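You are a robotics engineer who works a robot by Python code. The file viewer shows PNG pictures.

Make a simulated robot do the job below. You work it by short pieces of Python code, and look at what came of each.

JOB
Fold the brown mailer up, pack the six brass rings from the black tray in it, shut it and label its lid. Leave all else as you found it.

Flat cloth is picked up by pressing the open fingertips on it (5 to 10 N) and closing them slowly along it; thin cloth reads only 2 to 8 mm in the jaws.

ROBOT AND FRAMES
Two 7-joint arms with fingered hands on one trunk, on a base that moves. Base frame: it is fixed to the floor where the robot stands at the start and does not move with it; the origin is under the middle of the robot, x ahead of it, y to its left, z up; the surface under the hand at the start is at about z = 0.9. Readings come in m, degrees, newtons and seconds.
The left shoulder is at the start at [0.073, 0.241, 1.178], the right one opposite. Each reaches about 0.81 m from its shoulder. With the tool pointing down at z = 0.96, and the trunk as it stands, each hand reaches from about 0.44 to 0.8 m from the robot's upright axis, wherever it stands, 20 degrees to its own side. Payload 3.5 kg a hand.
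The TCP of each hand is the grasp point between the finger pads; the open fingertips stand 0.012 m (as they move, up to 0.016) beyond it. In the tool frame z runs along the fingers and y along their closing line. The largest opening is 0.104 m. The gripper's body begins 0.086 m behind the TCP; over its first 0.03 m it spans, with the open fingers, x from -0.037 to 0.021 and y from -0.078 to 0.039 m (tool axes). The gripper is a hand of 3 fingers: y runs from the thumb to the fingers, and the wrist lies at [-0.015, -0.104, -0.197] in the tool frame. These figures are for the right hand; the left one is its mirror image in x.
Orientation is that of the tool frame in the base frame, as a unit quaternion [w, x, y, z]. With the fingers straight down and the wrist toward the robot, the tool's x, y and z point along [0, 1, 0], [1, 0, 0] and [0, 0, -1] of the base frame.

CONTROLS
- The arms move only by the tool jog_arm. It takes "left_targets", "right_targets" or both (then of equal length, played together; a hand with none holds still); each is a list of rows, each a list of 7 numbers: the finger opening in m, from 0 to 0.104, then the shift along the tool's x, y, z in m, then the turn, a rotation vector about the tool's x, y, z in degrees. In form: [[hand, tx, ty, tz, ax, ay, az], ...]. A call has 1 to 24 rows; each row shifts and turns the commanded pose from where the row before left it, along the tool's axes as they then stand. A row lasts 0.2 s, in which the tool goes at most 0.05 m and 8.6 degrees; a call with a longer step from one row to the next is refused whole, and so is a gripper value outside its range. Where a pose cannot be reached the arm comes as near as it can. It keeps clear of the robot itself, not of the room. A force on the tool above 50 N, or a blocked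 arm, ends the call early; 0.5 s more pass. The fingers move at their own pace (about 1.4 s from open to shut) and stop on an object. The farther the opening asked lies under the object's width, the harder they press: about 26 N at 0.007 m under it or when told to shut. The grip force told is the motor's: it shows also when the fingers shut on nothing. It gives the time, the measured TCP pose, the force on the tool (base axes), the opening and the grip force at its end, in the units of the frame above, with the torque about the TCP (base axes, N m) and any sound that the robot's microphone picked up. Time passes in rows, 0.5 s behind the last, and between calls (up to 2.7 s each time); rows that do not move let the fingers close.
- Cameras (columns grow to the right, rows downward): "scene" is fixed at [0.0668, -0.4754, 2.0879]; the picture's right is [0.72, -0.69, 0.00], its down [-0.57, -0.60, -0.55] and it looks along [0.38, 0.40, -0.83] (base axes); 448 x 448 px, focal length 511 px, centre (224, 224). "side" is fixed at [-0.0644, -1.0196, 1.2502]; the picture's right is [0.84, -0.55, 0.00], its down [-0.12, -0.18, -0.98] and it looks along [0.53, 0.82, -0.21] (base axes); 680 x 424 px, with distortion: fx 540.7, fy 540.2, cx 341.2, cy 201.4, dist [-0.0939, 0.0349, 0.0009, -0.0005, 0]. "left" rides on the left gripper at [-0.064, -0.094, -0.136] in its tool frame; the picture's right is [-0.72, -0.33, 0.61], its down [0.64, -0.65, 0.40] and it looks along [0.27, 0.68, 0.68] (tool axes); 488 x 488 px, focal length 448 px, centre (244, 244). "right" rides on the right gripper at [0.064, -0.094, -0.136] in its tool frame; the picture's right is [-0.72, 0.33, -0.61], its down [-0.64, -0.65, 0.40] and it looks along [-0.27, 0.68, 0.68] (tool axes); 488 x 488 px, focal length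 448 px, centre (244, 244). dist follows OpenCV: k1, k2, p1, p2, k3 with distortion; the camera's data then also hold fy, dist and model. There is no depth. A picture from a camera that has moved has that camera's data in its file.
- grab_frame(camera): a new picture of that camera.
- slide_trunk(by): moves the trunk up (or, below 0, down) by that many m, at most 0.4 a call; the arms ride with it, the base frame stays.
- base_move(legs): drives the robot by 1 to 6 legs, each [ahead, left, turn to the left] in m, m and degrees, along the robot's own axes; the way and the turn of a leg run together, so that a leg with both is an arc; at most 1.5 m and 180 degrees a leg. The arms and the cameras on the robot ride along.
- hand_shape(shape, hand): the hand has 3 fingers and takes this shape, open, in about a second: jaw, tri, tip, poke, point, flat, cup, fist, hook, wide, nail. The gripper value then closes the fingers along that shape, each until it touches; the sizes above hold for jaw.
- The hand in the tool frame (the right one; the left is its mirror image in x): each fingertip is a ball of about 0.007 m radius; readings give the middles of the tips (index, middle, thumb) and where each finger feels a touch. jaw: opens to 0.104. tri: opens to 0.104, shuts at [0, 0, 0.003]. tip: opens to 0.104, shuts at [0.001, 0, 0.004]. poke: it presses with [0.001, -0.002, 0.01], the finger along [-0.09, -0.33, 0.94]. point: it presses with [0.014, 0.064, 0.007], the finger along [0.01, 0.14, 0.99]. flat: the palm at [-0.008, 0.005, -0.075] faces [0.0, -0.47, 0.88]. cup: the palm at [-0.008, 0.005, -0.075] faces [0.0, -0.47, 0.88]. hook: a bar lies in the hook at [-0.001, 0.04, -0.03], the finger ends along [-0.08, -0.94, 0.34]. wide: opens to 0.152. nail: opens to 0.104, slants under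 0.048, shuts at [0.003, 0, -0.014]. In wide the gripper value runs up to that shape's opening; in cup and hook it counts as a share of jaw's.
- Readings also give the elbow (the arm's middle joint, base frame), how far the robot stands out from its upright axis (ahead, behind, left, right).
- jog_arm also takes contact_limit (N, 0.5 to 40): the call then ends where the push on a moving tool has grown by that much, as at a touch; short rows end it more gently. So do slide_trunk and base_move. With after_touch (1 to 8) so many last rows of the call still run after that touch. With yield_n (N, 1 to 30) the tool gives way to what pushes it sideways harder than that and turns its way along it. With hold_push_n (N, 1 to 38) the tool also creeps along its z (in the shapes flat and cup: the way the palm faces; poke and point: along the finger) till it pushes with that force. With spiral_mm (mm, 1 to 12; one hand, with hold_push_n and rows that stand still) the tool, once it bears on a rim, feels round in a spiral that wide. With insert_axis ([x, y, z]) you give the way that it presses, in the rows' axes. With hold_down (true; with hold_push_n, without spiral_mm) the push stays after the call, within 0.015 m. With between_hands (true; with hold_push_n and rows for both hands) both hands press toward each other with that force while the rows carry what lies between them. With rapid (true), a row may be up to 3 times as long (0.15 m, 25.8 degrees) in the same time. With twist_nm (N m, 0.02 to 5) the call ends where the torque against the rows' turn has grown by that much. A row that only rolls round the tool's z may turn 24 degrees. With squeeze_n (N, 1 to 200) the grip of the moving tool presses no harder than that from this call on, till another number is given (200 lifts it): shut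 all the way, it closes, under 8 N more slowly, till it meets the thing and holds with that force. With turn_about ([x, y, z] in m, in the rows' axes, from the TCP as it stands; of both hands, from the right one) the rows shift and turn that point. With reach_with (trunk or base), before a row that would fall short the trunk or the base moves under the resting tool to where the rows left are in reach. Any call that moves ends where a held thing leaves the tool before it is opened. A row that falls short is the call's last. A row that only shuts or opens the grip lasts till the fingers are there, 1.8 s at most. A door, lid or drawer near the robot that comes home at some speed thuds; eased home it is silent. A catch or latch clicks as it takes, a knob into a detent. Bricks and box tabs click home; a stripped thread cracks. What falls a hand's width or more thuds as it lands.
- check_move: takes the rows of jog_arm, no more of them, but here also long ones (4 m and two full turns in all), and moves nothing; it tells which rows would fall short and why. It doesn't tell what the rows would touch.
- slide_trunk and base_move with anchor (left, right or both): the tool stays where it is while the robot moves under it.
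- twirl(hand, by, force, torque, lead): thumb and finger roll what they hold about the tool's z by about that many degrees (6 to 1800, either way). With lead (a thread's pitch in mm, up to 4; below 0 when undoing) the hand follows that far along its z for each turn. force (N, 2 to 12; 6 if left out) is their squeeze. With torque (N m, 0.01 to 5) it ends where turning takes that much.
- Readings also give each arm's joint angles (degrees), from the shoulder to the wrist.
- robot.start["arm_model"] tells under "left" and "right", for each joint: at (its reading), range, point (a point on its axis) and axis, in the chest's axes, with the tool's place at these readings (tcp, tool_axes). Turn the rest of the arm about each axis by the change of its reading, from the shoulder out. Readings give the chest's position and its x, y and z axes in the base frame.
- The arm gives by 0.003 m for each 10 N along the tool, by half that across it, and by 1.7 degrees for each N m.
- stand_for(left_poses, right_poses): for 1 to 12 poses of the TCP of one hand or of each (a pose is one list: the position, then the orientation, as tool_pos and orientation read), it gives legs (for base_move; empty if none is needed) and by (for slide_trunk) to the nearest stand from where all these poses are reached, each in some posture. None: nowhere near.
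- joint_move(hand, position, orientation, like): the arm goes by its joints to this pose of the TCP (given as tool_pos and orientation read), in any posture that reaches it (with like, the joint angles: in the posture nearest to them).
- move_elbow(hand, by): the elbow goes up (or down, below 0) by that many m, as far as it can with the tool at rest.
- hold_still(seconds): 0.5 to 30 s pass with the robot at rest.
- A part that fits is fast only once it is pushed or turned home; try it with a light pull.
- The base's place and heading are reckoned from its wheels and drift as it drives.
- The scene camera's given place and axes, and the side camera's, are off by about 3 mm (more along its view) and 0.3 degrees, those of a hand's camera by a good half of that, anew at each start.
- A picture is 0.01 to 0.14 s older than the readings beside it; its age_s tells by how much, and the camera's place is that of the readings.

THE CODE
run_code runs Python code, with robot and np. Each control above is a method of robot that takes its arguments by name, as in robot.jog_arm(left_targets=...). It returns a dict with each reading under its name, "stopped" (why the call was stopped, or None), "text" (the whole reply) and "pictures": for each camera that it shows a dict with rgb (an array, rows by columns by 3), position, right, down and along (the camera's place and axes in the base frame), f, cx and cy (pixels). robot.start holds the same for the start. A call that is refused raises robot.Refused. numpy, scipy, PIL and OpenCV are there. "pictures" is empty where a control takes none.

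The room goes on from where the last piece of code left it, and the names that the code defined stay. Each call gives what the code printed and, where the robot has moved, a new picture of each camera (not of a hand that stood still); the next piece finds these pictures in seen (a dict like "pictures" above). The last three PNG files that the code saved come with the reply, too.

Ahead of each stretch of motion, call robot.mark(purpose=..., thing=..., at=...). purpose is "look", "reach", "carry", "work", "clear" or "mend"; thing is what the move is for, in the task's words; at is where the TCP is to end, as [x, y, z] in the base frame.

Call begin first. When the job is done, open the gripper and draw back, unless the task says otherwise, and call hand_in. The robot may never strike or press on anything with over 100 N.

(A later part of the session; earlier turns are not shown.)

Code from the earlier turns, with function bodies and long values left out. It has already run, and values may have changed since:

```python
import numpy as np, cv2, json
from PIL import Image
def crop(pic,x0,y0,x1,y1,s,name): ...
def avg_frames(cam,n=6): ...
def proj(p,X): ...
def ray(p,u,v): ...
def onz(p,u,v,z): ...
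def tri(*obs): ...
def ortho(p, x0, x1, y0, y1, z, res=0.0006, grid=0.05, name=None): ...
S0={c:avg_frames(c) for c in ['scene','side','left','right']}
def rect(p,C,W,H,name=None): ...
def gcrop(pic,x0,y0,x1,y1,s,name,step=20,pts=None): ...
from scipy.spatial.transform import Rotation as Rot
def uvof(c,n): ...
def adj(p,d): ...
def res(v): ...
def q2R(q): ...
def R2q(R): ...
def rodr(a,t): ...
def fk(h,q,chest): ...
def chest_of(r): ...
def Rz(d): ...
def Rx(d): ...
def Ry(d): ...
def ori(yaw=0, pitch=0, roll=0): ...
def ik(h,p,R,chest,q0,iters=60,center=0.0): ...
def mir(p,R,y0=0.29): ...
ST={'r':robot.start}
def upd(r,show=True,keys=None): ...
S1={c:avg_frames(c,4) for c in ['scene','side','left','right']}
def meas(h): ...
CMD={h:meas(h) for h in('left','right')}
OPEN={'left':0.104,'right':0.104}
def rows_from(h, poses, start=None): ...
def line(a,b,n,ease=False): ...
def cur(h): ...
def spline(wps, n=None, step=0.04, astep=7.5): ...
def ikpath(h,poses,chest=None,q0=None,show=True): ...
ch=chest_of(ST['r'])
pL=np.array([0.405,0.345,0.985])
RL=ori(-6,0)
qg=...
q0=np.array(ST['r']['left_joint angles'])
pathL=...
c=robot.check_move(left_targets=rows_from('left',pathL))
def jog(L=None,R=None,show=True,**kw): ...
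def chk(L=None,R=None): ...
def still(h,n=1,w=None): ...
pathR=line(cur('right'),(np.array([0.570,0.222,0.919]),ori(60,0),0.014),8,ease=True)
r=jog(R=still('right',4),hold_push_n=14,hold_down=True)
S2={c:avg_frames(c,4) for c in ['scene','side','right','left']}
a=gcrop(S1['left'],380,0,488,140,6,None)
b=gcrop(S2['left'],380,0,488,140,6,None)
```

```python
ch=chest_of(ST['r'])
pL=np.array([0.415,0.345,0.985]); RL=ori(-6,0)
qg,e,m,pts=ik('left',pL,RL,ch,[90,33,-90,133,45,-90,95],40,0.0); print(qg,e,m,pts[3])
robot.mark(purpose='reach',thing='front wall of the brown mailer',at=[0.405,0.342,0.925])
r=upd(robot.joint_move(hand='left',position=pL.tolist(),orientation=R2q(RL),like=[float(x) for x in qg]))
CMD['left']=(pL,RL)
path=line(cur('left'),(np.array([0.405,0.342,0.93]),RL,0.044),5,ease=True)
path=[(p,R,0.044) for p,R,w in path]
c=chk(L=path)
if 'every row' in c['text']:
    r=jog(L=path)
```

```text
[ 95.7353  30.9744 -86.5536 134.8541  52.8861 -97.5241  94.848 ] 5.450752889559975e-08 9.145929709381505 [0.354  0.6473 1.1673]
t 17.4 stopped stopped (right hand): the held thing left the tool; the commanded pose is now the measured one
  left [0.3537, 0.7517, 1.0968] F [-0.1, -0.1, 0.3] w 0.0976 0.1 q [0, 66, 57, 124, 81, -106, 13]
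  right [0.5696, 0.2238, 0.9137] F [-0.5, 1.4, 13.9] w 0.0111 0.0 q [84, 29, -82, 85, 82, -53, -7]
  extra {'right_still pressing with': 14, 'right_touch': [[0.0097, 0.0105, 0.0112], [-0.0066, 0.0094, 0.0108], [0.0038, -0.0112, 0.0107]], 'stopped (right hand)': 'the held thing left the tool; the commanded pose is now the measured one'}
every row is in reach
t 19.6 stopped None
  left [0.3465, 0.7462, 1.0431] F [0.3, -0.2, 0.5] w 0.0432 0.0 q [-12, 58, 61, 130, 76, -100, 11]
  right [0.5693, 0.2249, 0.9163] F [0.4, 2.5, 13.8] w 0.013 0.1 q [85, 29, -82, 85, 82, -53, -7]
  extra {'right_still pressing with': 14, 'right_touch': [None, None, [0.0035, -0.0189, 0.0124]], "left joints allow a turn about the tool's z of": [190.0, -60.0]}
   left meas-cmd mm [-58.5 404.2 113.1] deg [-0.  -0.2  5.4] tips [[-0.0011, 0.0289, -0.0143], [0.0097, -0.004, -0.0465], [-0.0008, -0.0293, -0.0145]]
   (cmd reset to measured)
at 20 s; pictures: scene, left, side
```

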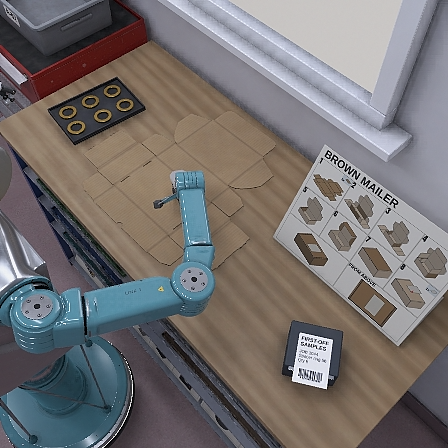

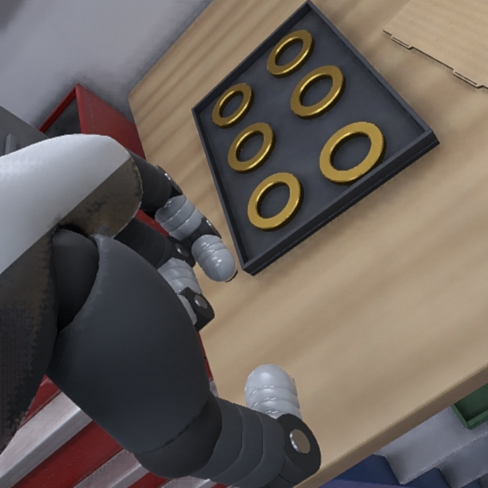

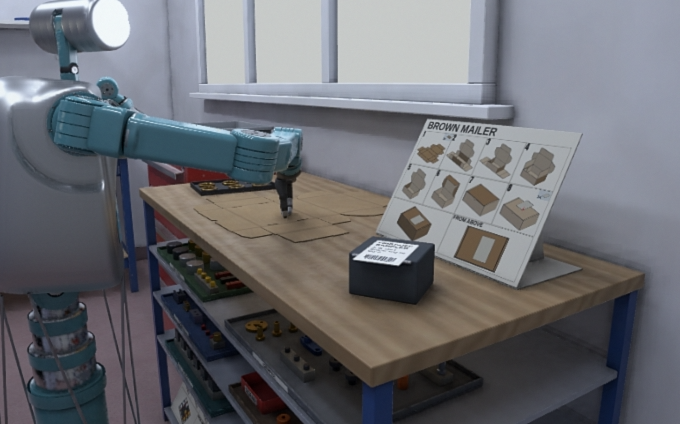

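```python
pl=avg_frames('left',4); pr=avg_frames('right',3)
gcrop(pl,130,170,350,488,4,'a.png')
gcrop(pr,160,200,360,440,4,'b.png')
print(ST['r']['text'])
```

```text
time_s: 19.6
left_tool_pos: [0.3465, 0.7462, 1.0431]
left_orientation: [0.001, 0.711, 0.703, 0.001]
left_wrist_force: [0.3, -0.2, 0.5]
left_torque: [0.01, 0.01, 0.03]
left_gripper_width: 0.0432
left_finger_force: 0.0
left_shape: nail
left_fingertips: [[-0.0011, 0.0289, -0.0143], [0.0097, -0.004, -0.0465], [-0.0008, -0.0293, -0.0145]]
left_joint angles: [-12.4, 57.8, 60.9, 129.8, 76.5, -99.5, 10.7]
left_elbow: [0.0475, 0.7899, 1.0436]
right_tool_pos: [0.5693, 0.2249, 0.9163]
right_orientation: [0.001, 0.258, 0.966, 0.004]
right_wrist_force: [0.4, 2.5, 13.8]
right_still pressing with: 14
right_torque: [-0.17, 0.18, 0.0]
right_gripper_width: 0.013
right_finger_force: 0.1
right_shape: jaw
right_fingertips: [[0.006, 0.0143, 0.0039], [-0.0108, 0.0138, 0.0044], [-0.0001, -0.0154, 0.0031]]
right_touch: [-, -, [0.0035, -0.0189, 0.0124]]
right_joint angles: [84.6, 28.8, -81.5, 84.8, 81.9, -53.3, -6.9]
right_elbow: [0.3459, -0.0849, 1.1146]
left joints allow a turn about the tool's z of: [190.0, -60.0]
trunk travel left (down, up): [-0.275, 0.479]
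robot x, y, heading: [0.0016, 0.2769, -0.7]
stands out: [0.609, 0.24, 0.574, 0.429]
chest position: [0.0568, 0.2794, 1.1807]
chest axes: [[0.989, -0.0102, -0.1477], [0.0103, 0.9999, -0.0003], [0.1477, -0.0012, 0.989]]
at 20 s; pictures: a.png, b.png
```

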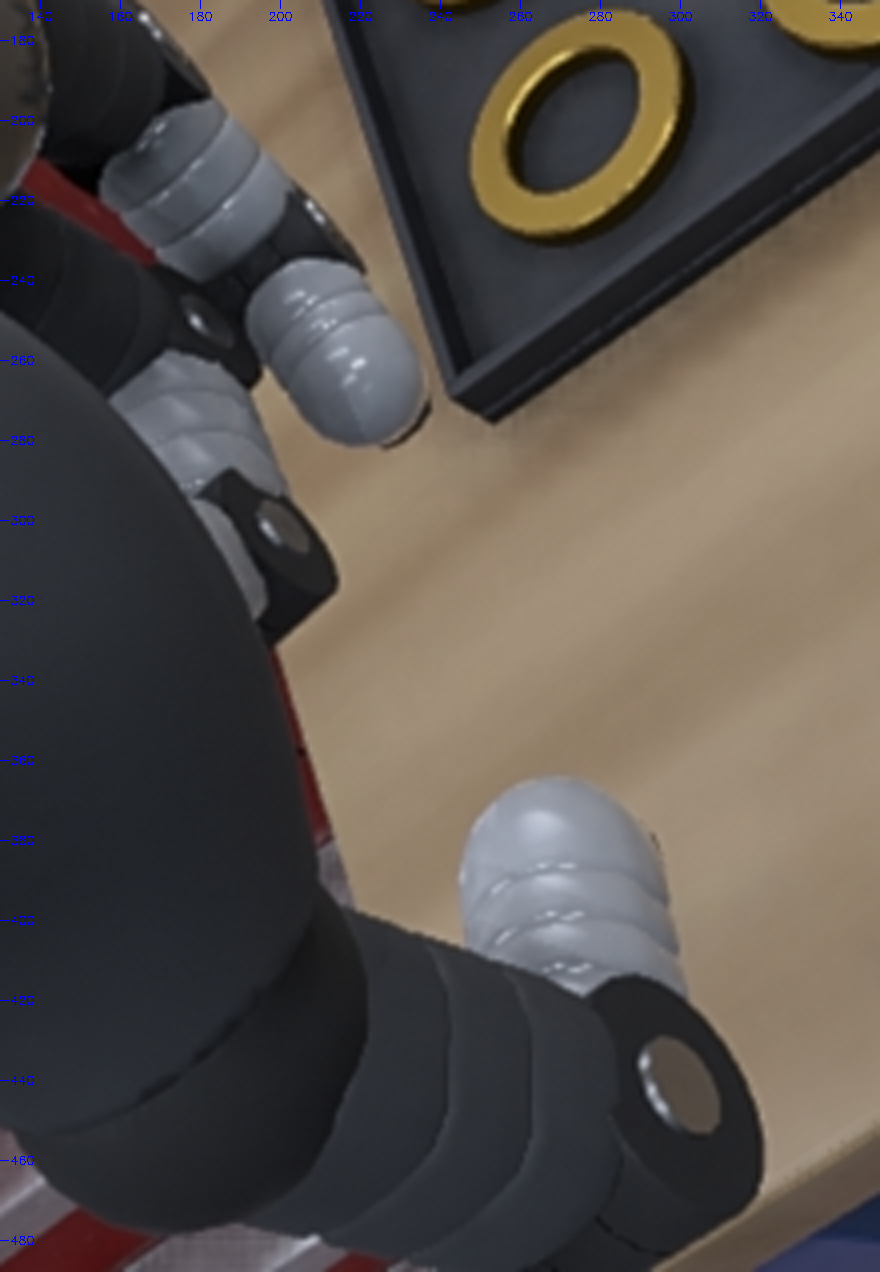

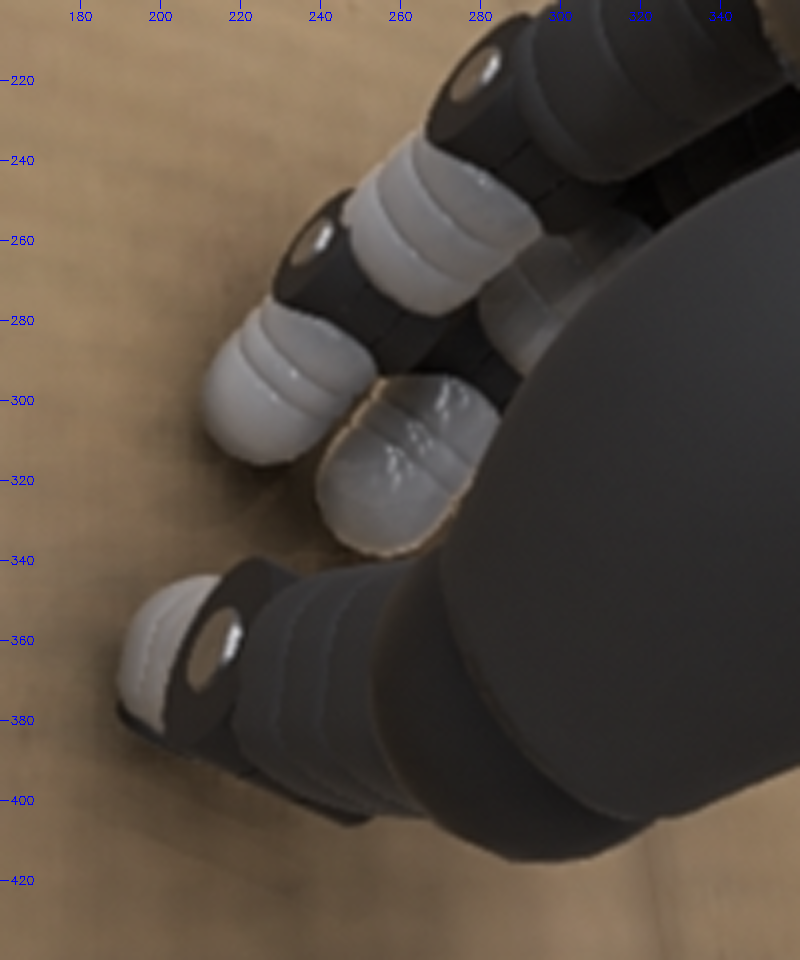

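```python
def toolcam(p,h):
    pp,R=meas(h); q=dict(p); q['position']=R.T@(p['position']-pp)
    for k in('right','down','along'): q[k]=R.T@p[k]
    return q
def onx(p,u,v,x):
    d=ray(p,u,v); return p['position']+d*(x-p['position'][0])/d[0]
tl=toolcam(pl,'left'); print(tl['position'])
print('tips px',proj(tl,np.array(ST['r']['left_fingertips'])))
for n,(u,v,x) in dict(thumbDIP=(300,441,-0.009),idxDIP=(208,223,-0.009),idxPIP=(168,178,-0.010),nail_i=(233,277,-0.001),nail_t=(294,380,-0.005)).items(): print(n,onx(tl,u,v,x))
ch=chest_of(ST['r'])
pL=np.array([0.408,0.343,0.965]); RL=ori(-6,0)
qg,e,m,pts=ik('left',pL,RL,ch,[90,33,-90,133,45,-90,95],40,0.0); print(qg,e,m,pts[3])
q0=np.array(ST['r']['left_joint angles'])
for t in np.linspace(0,1,11):
    p,R,pts,_=fk('left',q0+(qg-q0)*t,ch); print(round(t,1),np.round(p,3),end=' ')
robot.mark(purpose='reach',thing='front wall of the brown mailer',at=[0.405,0.342,0.92])
r=upd(robot.joint_move(hand='left',position=pL.tolist(),orientation=R2q(RL),like=[float(x) for x in qg]))
CMD['left']=(pL,RL) if not r['stopped'] else meas('left')
```

```text
[-0.0637 -0.0929 -0.1344]
tips px [[216.4762 266.4101]
 [154.6663 322.1135]
 [267.5168 393.1686]]
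thumbDIP [-0.009  -0.0506 -0.0234]
idxDIP [-0.009   0.0437 -0.0217]
idxPIP [-0.01    0.0583 -0.0411]
nail_i [-0.001   0.0281 -0.004 ]
nail_t [-0.005  -0.024  -0.0008]
[ 93.4801  30.3275 -88.9287 135.7056  49.186  -97.5939  96.6429] 2.4875644784796764e-08 8.294359633147053 [0.3542 0.6444 1.1541]
0.0 [0.346 0.747 1.043] 0.1 [0.372 0.701 1.019] 0.2 [0.396 0.647 1.005] 0.3 [0.417 0.588 0.999] 0.4 [0.429 0.528 0.999] 0.5 [0.434 0.469 1.002] 0.6 [0.43  0.417 1.004] 0.7 [0.422 0.376 1.002] 0.8 [0.412 0.348 0.993] 0.9 [0.406 0.337 0.98 ] 1.0 [0.408 0.343 0.965] t 24.1 stopped None
  left [0.4075, 0.3427, 0.9656] F [-0.3, -0.3, 1.1] w 0.0432 0.1 q [91, 30, -86, 136, 48, -100, 95]
  right [0.5689, 0.2241, 0.9149] F [0.4, 0.5, 13.3] w 0.0161 0.0 q [85, 29, -82, 85, 82, -53, -7]
  extra {'right_still pressing with': 14, 'right_touch': [[0.01, 0.0141, 0.0123], None, [0.0031, -0.0177, 0.012]]}
at 24 s; pictures: scene, right, left, side
```

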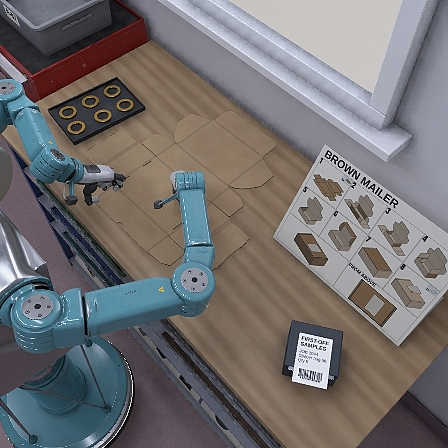

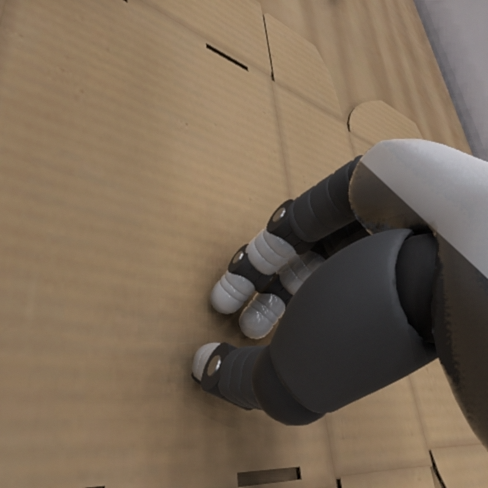

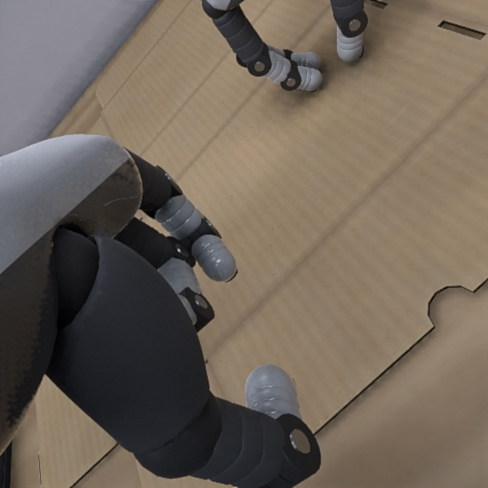

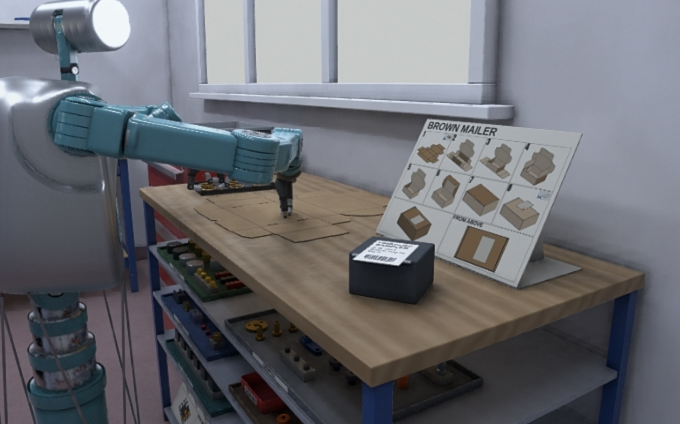

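```python
pl=avg_frames('left',3)
ortho(pl,0.36,0.66,0.14,0.50,0.902,0.0003,grid=0.02,name='a.png')
for n,(u,v) in dict(e1=(330,420),e2=(430,330),e3=(480,287),c1=(225,343),c2=(400,175),c3=(480,92)).items(): print(n,onz(pl,u,v,0.902))
gcrop(pl,160,0,400,130,5,'b.png')
```

```text
e1 [0.3917 0.3604 0.902 ]
e2 [0.3923 0.299  0.902 ]
e3 [0.392  0.2714 0.902 ]
c1 [0.4675 0.391  0.902 ]
c2 [0.4648 0.2537 0.902 ]
c3 [0.4666 0.1975 0.902 ]
at 24 s; pictures: a.png, b.png
```

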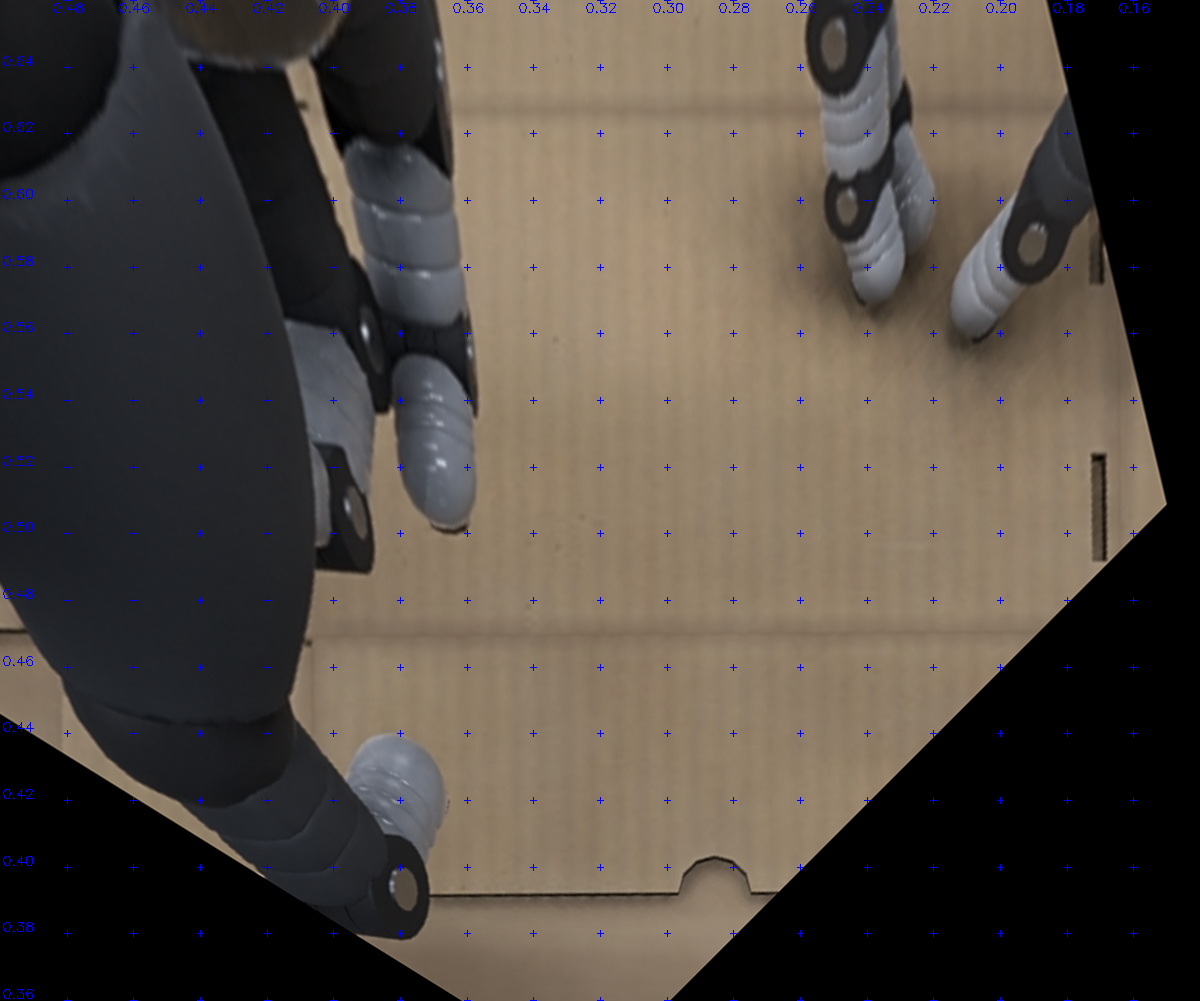

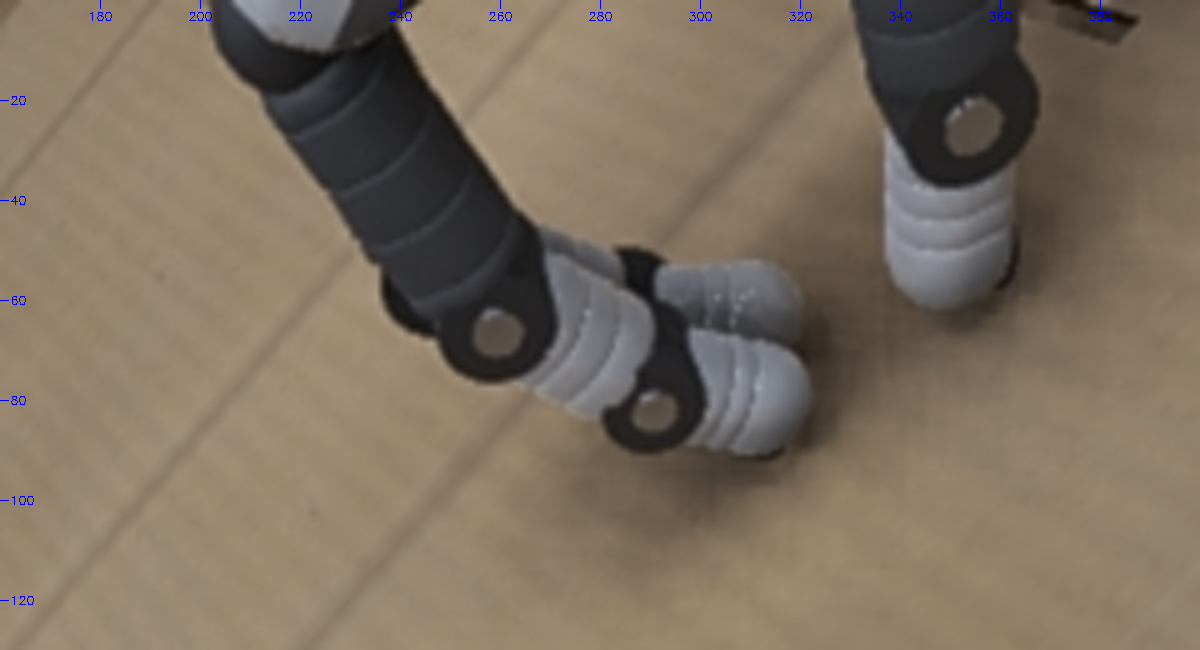

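```python
NAIL=np.array([0,-0.025,-0.0055]); THB=np.array([-0.0008,-0.0293,-0.0145])
def at(pt,R,off,w): return (np.array(pt,float)-R@off,R,w)
RS=ori(-3,8)
a=at([0.385,0.335,0.908],RS,NAIL,0.044)
p1=line(cur('left'),a,5,ease=True)
b=at([0.385,0.335,0.895],RS,NAIL,0.044)
c=chk(L=p1+line(a,b,4)); _=ikpath('left',p1[-1:])
if 'every row' in c['text']:
    robot.mark(purpose='reach',thing='front wall of the brown mailer',at=b[0].tolist())
    r=jog(L=p1)
    if not r['stopped']:
        r=jog(L=line(cur('left'),b,8),contact_limit=2.5)
        p,R=meas('left'); print('nail',p+R@NAIL)
```

```text
every row is in reach
[0.41  0.334 0.906] err 0.000 m 9 [  86   26 -101  135   28 -100  105] [0.36 0.62 1.11]
t 25.5 stopped None
  left [0.4097, 0.3343, 0.9042] F [0.3, 0.0, -0.5] w 0.0432 0.1 q [84, 27, -99, 135, 26, -101, 103]
  right [0.5692, 0.2237, 0.915] F [-0.6, 0.2, 13.9] w 0.0155 0.0 q [84, 29, -82, 85, 82, -53, -7]
  extra {'right_still pressing with': 14, 'right_touch': [[0.0097, 0.015, 0.0118], None, [0.0042, -0.0175, 0.0121]], "left joints allow a turn about the tool's z of": [80.0, -60.0]}
   left meas-cmd mm [-0.8  0.6 -1.8] deg [-0.   0.1  0.1] tips [[-0.0011, 0.0289, -0.0143], [0.0097, -0.004, -0.0465], [-0.0008, -0.0293, -0.0145]]
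t 27.6 stopped stopped in row 8 (left hand): the force on the tool changed by as much as was asked; the commanded pose now lies on the row's line, as far along as the tool got
  left [0.4099, 0.3325, 0.8972] F [-0.8, 0.5, 0.0] w 0.0432 0.2 q [83, 26, -99, 134, 25, -101, 103]
  right [0.5689, 0.2238, 0.9151] F [-1.2, 1.4, 14.2] w 0.0143 0.1 q [85, 29, -82, 85, 82, -53, -7]
  extra {'right_still pressing with': 14, 'right_touch': [[0.0102, 0.0149, 0.0127], None, [0.0029, -0.018, 0.0127]], "left joints allow a turn about the tool's z of": [80.0, -60.0], 'stopped in row 8 (left hand)': "the force on the tool changed by as much as was asked; the commanded pose now lies on the row's line, as far along as the tool got"}
   left meas-cmd mm [-0.6 -1.2  4.2] deg [0.  0.2 0.1] tips [[-0.0011, 0.0289, -0.0143], [0.0097, -0.004, -0.0465], [-0.0008, -0.0293, -0.0145]]
   (cmd reset to measured)
nail [0.3844 0.3338 0.8993]
at 28 s; pictures: scene, left, side
```

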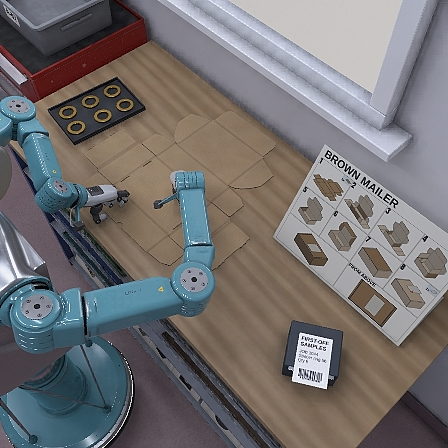

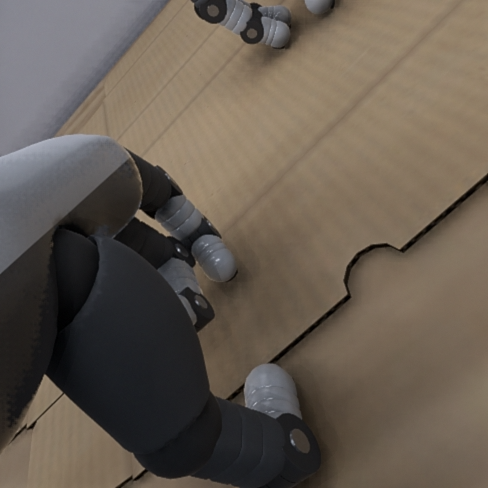

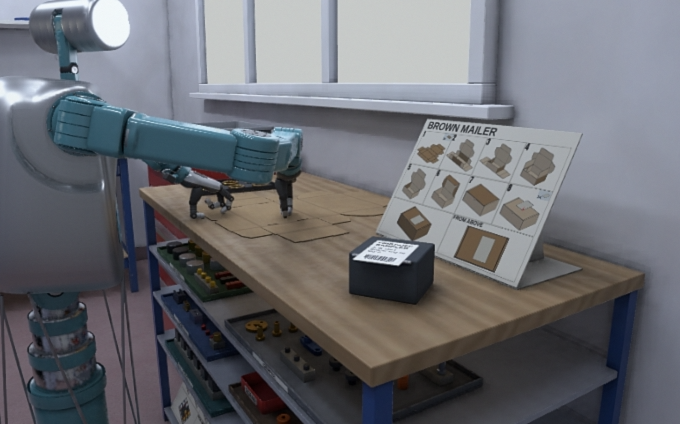

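```python
robot.mark(purpose='work',thing='front wall of the brown mailer (get under it)',at=(CMD['left'][0]+[0.013,0,0]).tolist())
p0=CMD['left'][0]
path=still('left',3)+[(p0+[0.002*i,0,0],CMD['left'][1],0.044) for i in range(1,7)]
r=jog(L=path,hold_push_n=3,contact_limit=9)
p,R=meas('left'); print('nail',p+R@NAIL)
pl=avg_frames('left',2); gcrop(pl,160,220,440,488,4,'a.png')
```

```text
t 29.8 stopped None
  left [0.4195, 0.3331, 0.8972] F [-6.1, 1.8, 3.5] w 0.0446 0.1 q [83, 27, -99, 133, 26, -99, 102]
  right [0.5687, 0.2238, 0.915] F [1.0, 1.0, 13.6] w 0.0151 0.1 q [84, 29, -82, 85, 82, -53, -7]
  extra {'left_touch': [None, None, [0.0018, -0.0271, -0.0062]], 'right_still pressing with': 14, 'right_touch': [[0.0095, 0.0144, 0.0112], None, [0.0031, -0.0184, 0.0125]], "left joints allow a turn about the tool's z of": [80.0, -70.0]}
   left meas-cmd mm [-2.4  0.6  0. ] deg [ 0.   0.2 -0.2] tips [[-0.0011, 0.0289, -0.0143], [0.0097, -0.004, -0.0465], [-0.0002, -0.0313, -0.0135]]
   (cmd reset to measured)
nail [0.394  0.3345 0.8993]
at 30 s; pictures: scene, left, side, a.png
```

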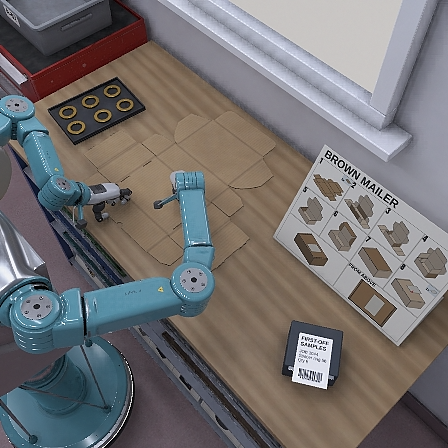

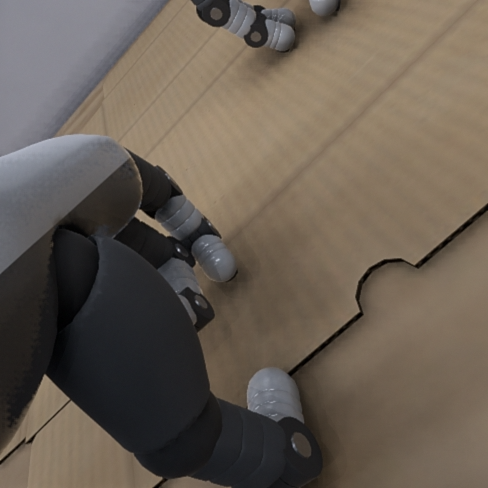

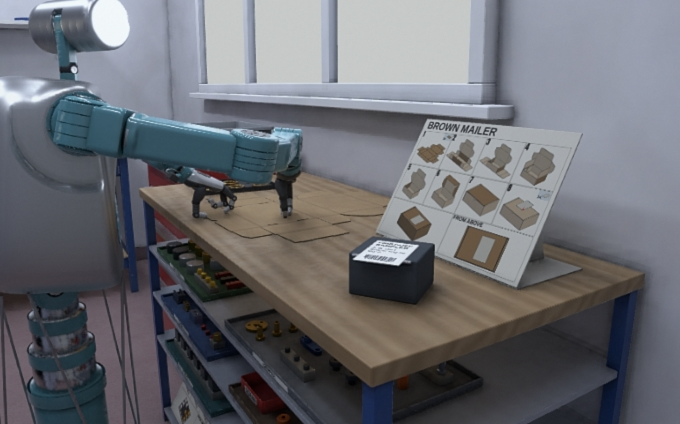

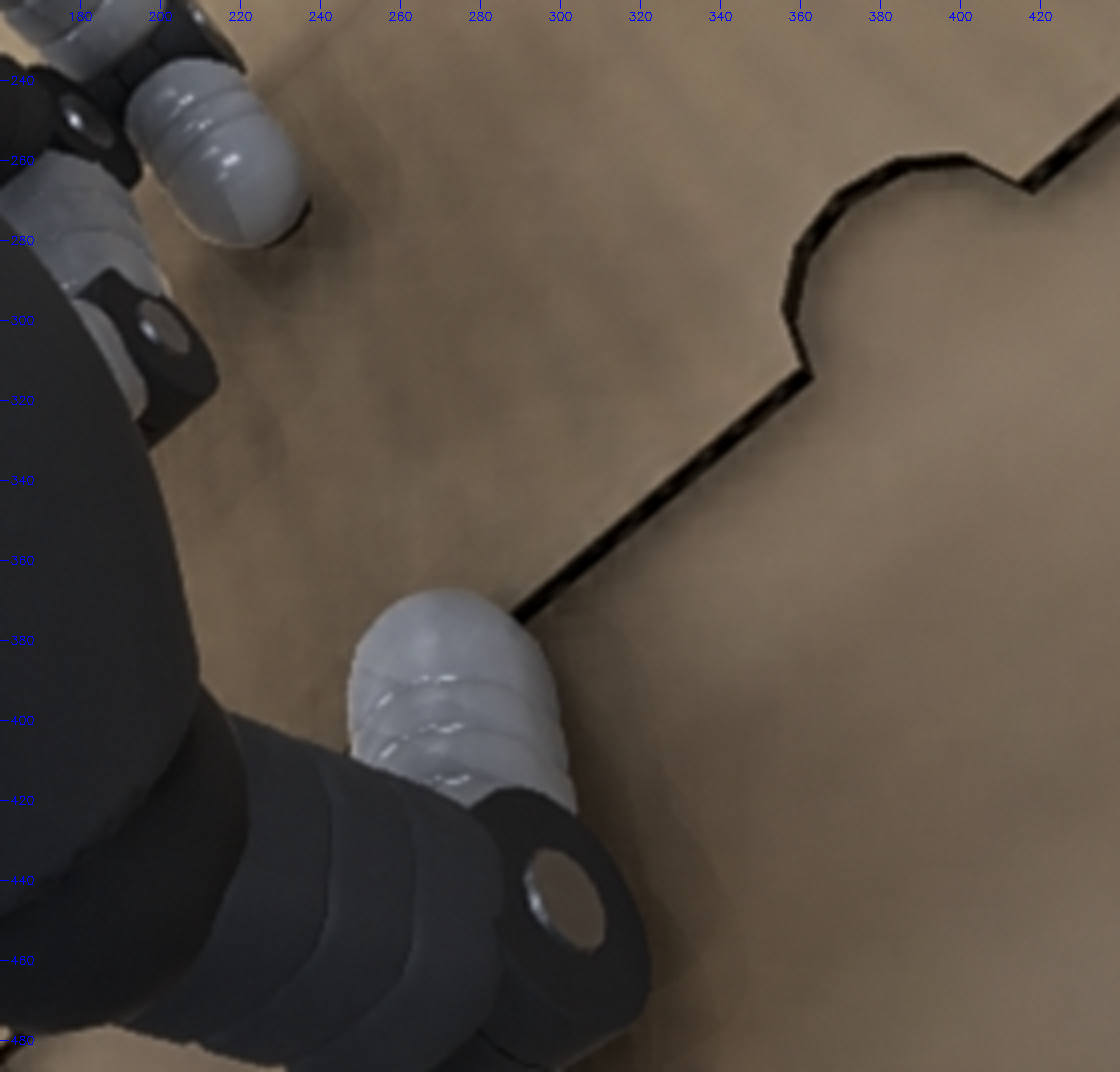

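```python
def rot_about(p,c,axis,deg): return c+rodr(np.array(axis,float),np.radians(deg))@(np.array(p)-c)
CF=np.array([0.4695,0.335,0.901])
n0=np.array([0.392,0.335,0.8996]); P0=CMD['left'][0].copy(); R0=CMD['left'][1].copy()
def front_arc(ths): return [(P0+rot_about(n0,CF,[0,1,0],t)-n0,R0,0.044) for t in ths]
path=front_arc([1,2.5,5,8,12,16,20])
robot.mark(purpose='work',thing='front wall of the brown mailer (fold up)',at=path[-1][0].tolist())
r=jog(L=path)
pl=avg_frames('left',2); gcrop(pl,160,160,488,488,3,'a.png')
```

```text
t 31.6 stopped None
  left [0.4262, 0.3347, 0.9241] F [0.1, 0.4, 0.1] w 0.0429 0.0 q [85, 27, -95, 134, 30, -100, 100]
  right [0.5689, 0.223, 0.9147] F [1.0, -0.2, 14.8] w 0.0122 0.1 q [85, 29, -82, 85, 82, -53, -7]
  extra {'right_still pressing with': 14, 'right_touch': [None, None, [0.0036, -0.0178, 0.0122]], "left joints allow a turn about the tool's z of": [80.0, -70.0]}
   left meas-cmd mm [2.5 1.6 0.3] deg [-0.  -0.2  0.2] tips [[-0.0011, 0.0289, -0.0143], [0.0097, -0.004, -0.0465], [-0.0009, -0.0298, -0.0147]]
at 32 s; pictures: scene, left, side, a.png
```

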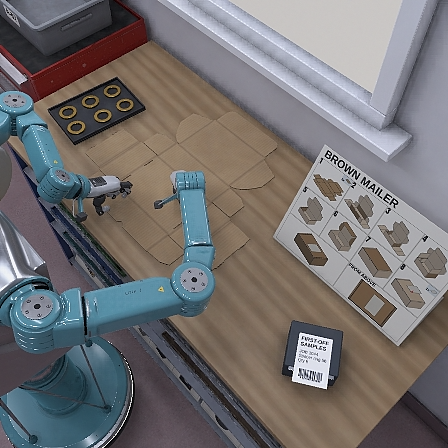

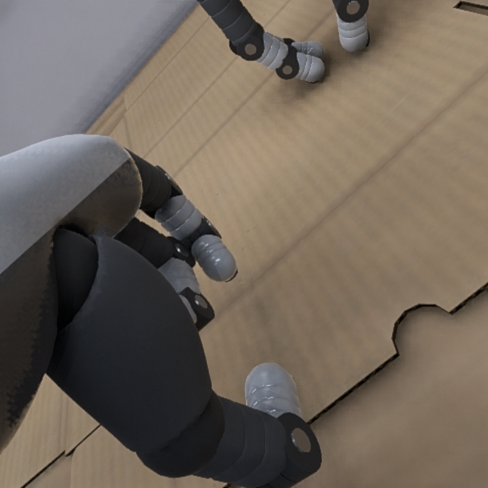

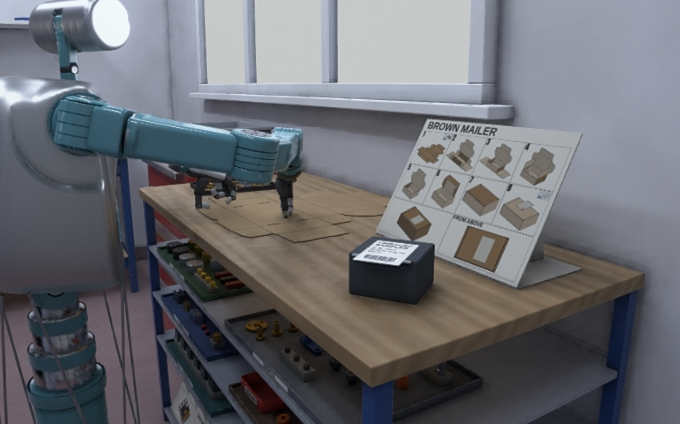

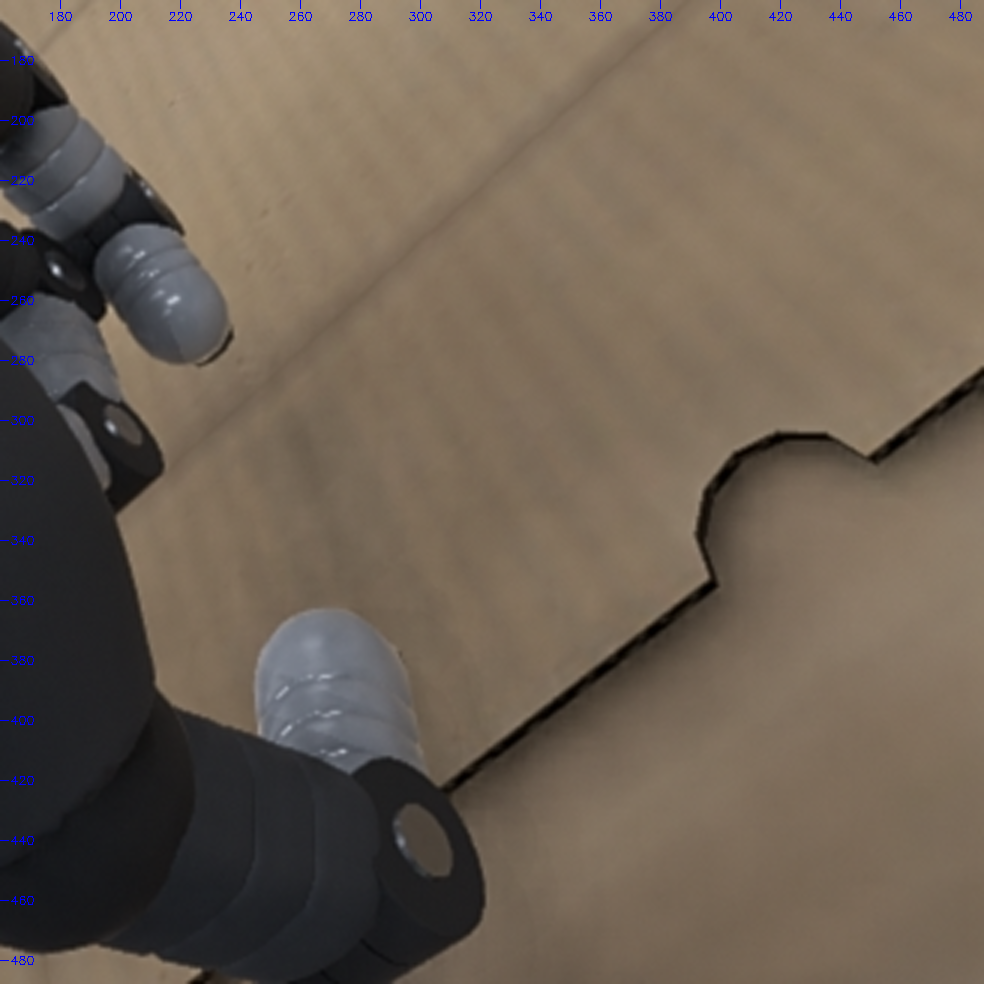

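```python
S3={c:avg_frames(c,3) for c in ['scene','side','left','right']}
pl=S3['left']
ortho(pl,0.36,0.66,0.14,0.50,0.902,0.0003,grid=0.02,name='a.png')
for n,(u,v) in dict(e1=(310,421),n1=(397.5,353),n2=(451,311.5),e3=(487,282)).items(): print(n,onz(pl,u,v,0.902))
a=gcrop(S2['side'],180,170,400,255,6,None);b=gcrop(S3['side'],180,170,400,255,6,None)
Image.fromarray(np.vstack([a,b])).save('b.png')
a=gcrop(S2['scene'],70,100,290,280,4,None);b=gcrop(S3['scene'],70,100,290,280,4,None)
Image.fromarray(np.hstack([a,b])).save('c.png')
```

```text
e1 [0.398  0.3388 0.902 ]
n1 [0.3978 0.2982 0.902 ]
n2 [0.3977 0.2757 0.902 ]
e3 [0.398  0.2609 0.902 ]
at 32 s; pictures: a.png, b.png, c.png
```

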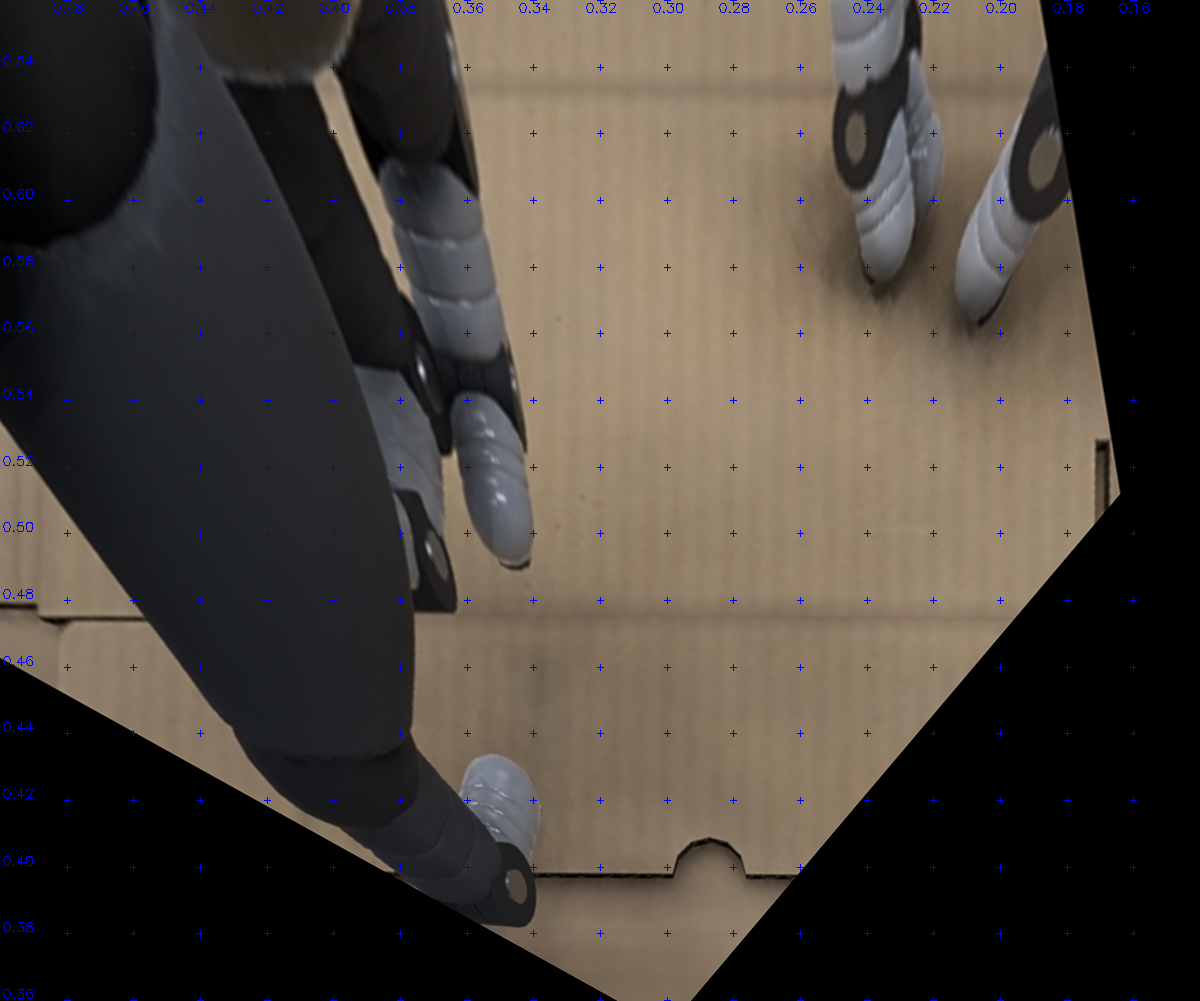

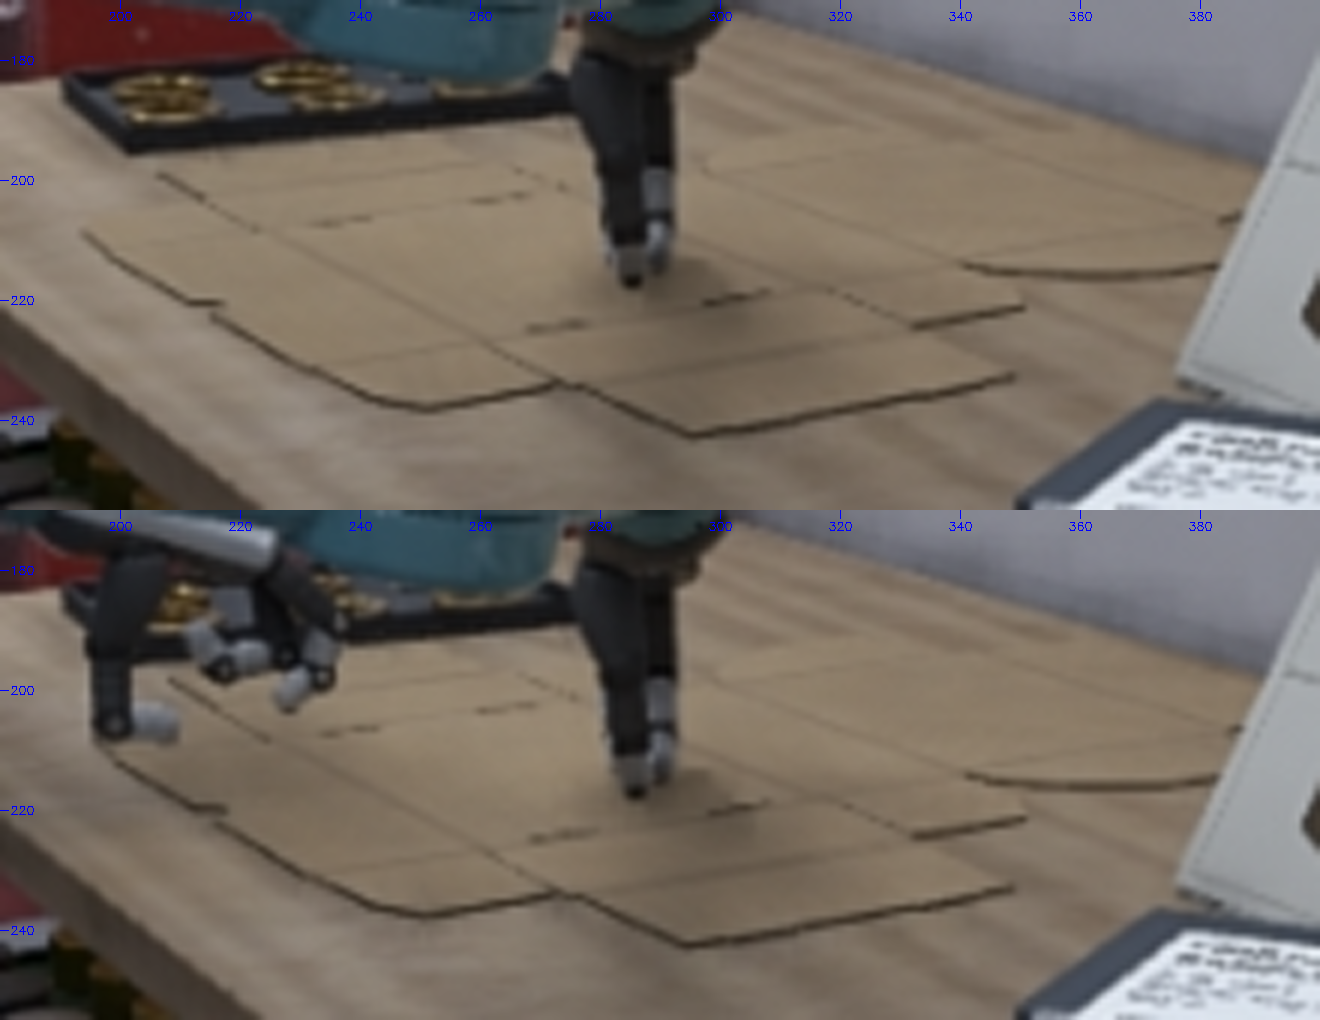

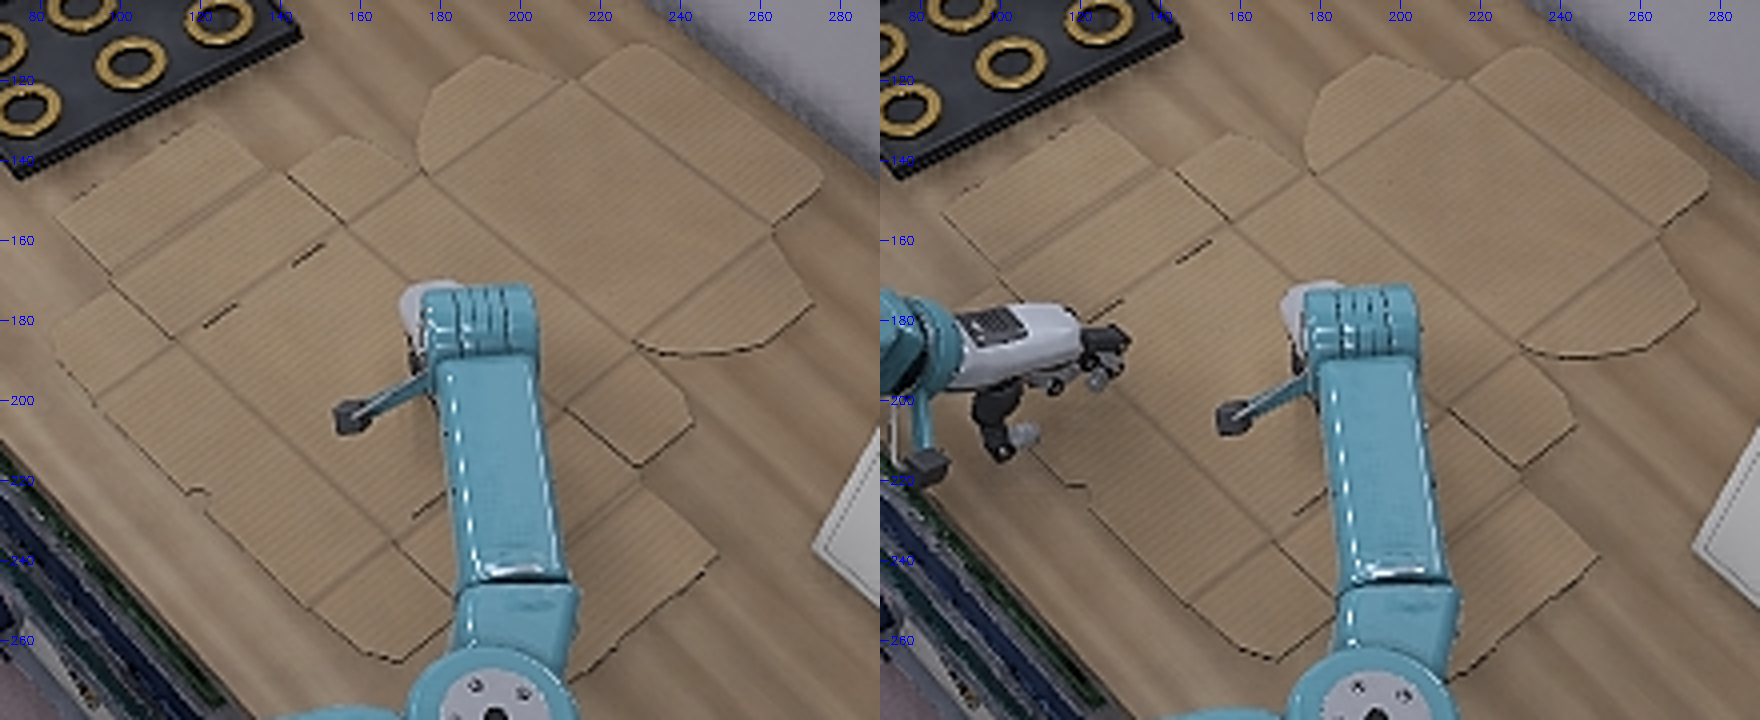

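```python
pl=avg_frames('left',10); pr=avg_frames('right',10)
gcrop(pl,240,0,390,100,9,'a.png',step=10)
gcrop(pr,170,230,300,410,7,'b.png',step=10)
gcrop(pl,340,280,470,400,9,'c.png',step=10)
trr=toolcam(pr,'right'); tlr=toolcam(pl,'right')
print(ST['r']['right_fingertips'],ST['r'].get('right_touch'))
print(proj(trr,np.array(ST['r']['right_fingertips'])),proj(tlr,np.array(ST['r']['right_fingertips'])))
print(tlr['position'])
```

```text
[[0.0051, 0.014, 0.004], [-0.0108, 0.0138, 0.0044], [0.0002, -0.0142, 0.0026]] [None, None, [0.0036, -0.0178, 0.0122]]
[[221.9247 300.3341]
 [248.6233 323.7788]
 [206.4732 362.9944]] [[313.1369  72.2038]
 [314.3822  57.1554]
 [353.4797  39.5208]]
[ 0.2475 -0.0821 -0.1307]
at 32 s; pictures: a.png, b.png, c.png
```

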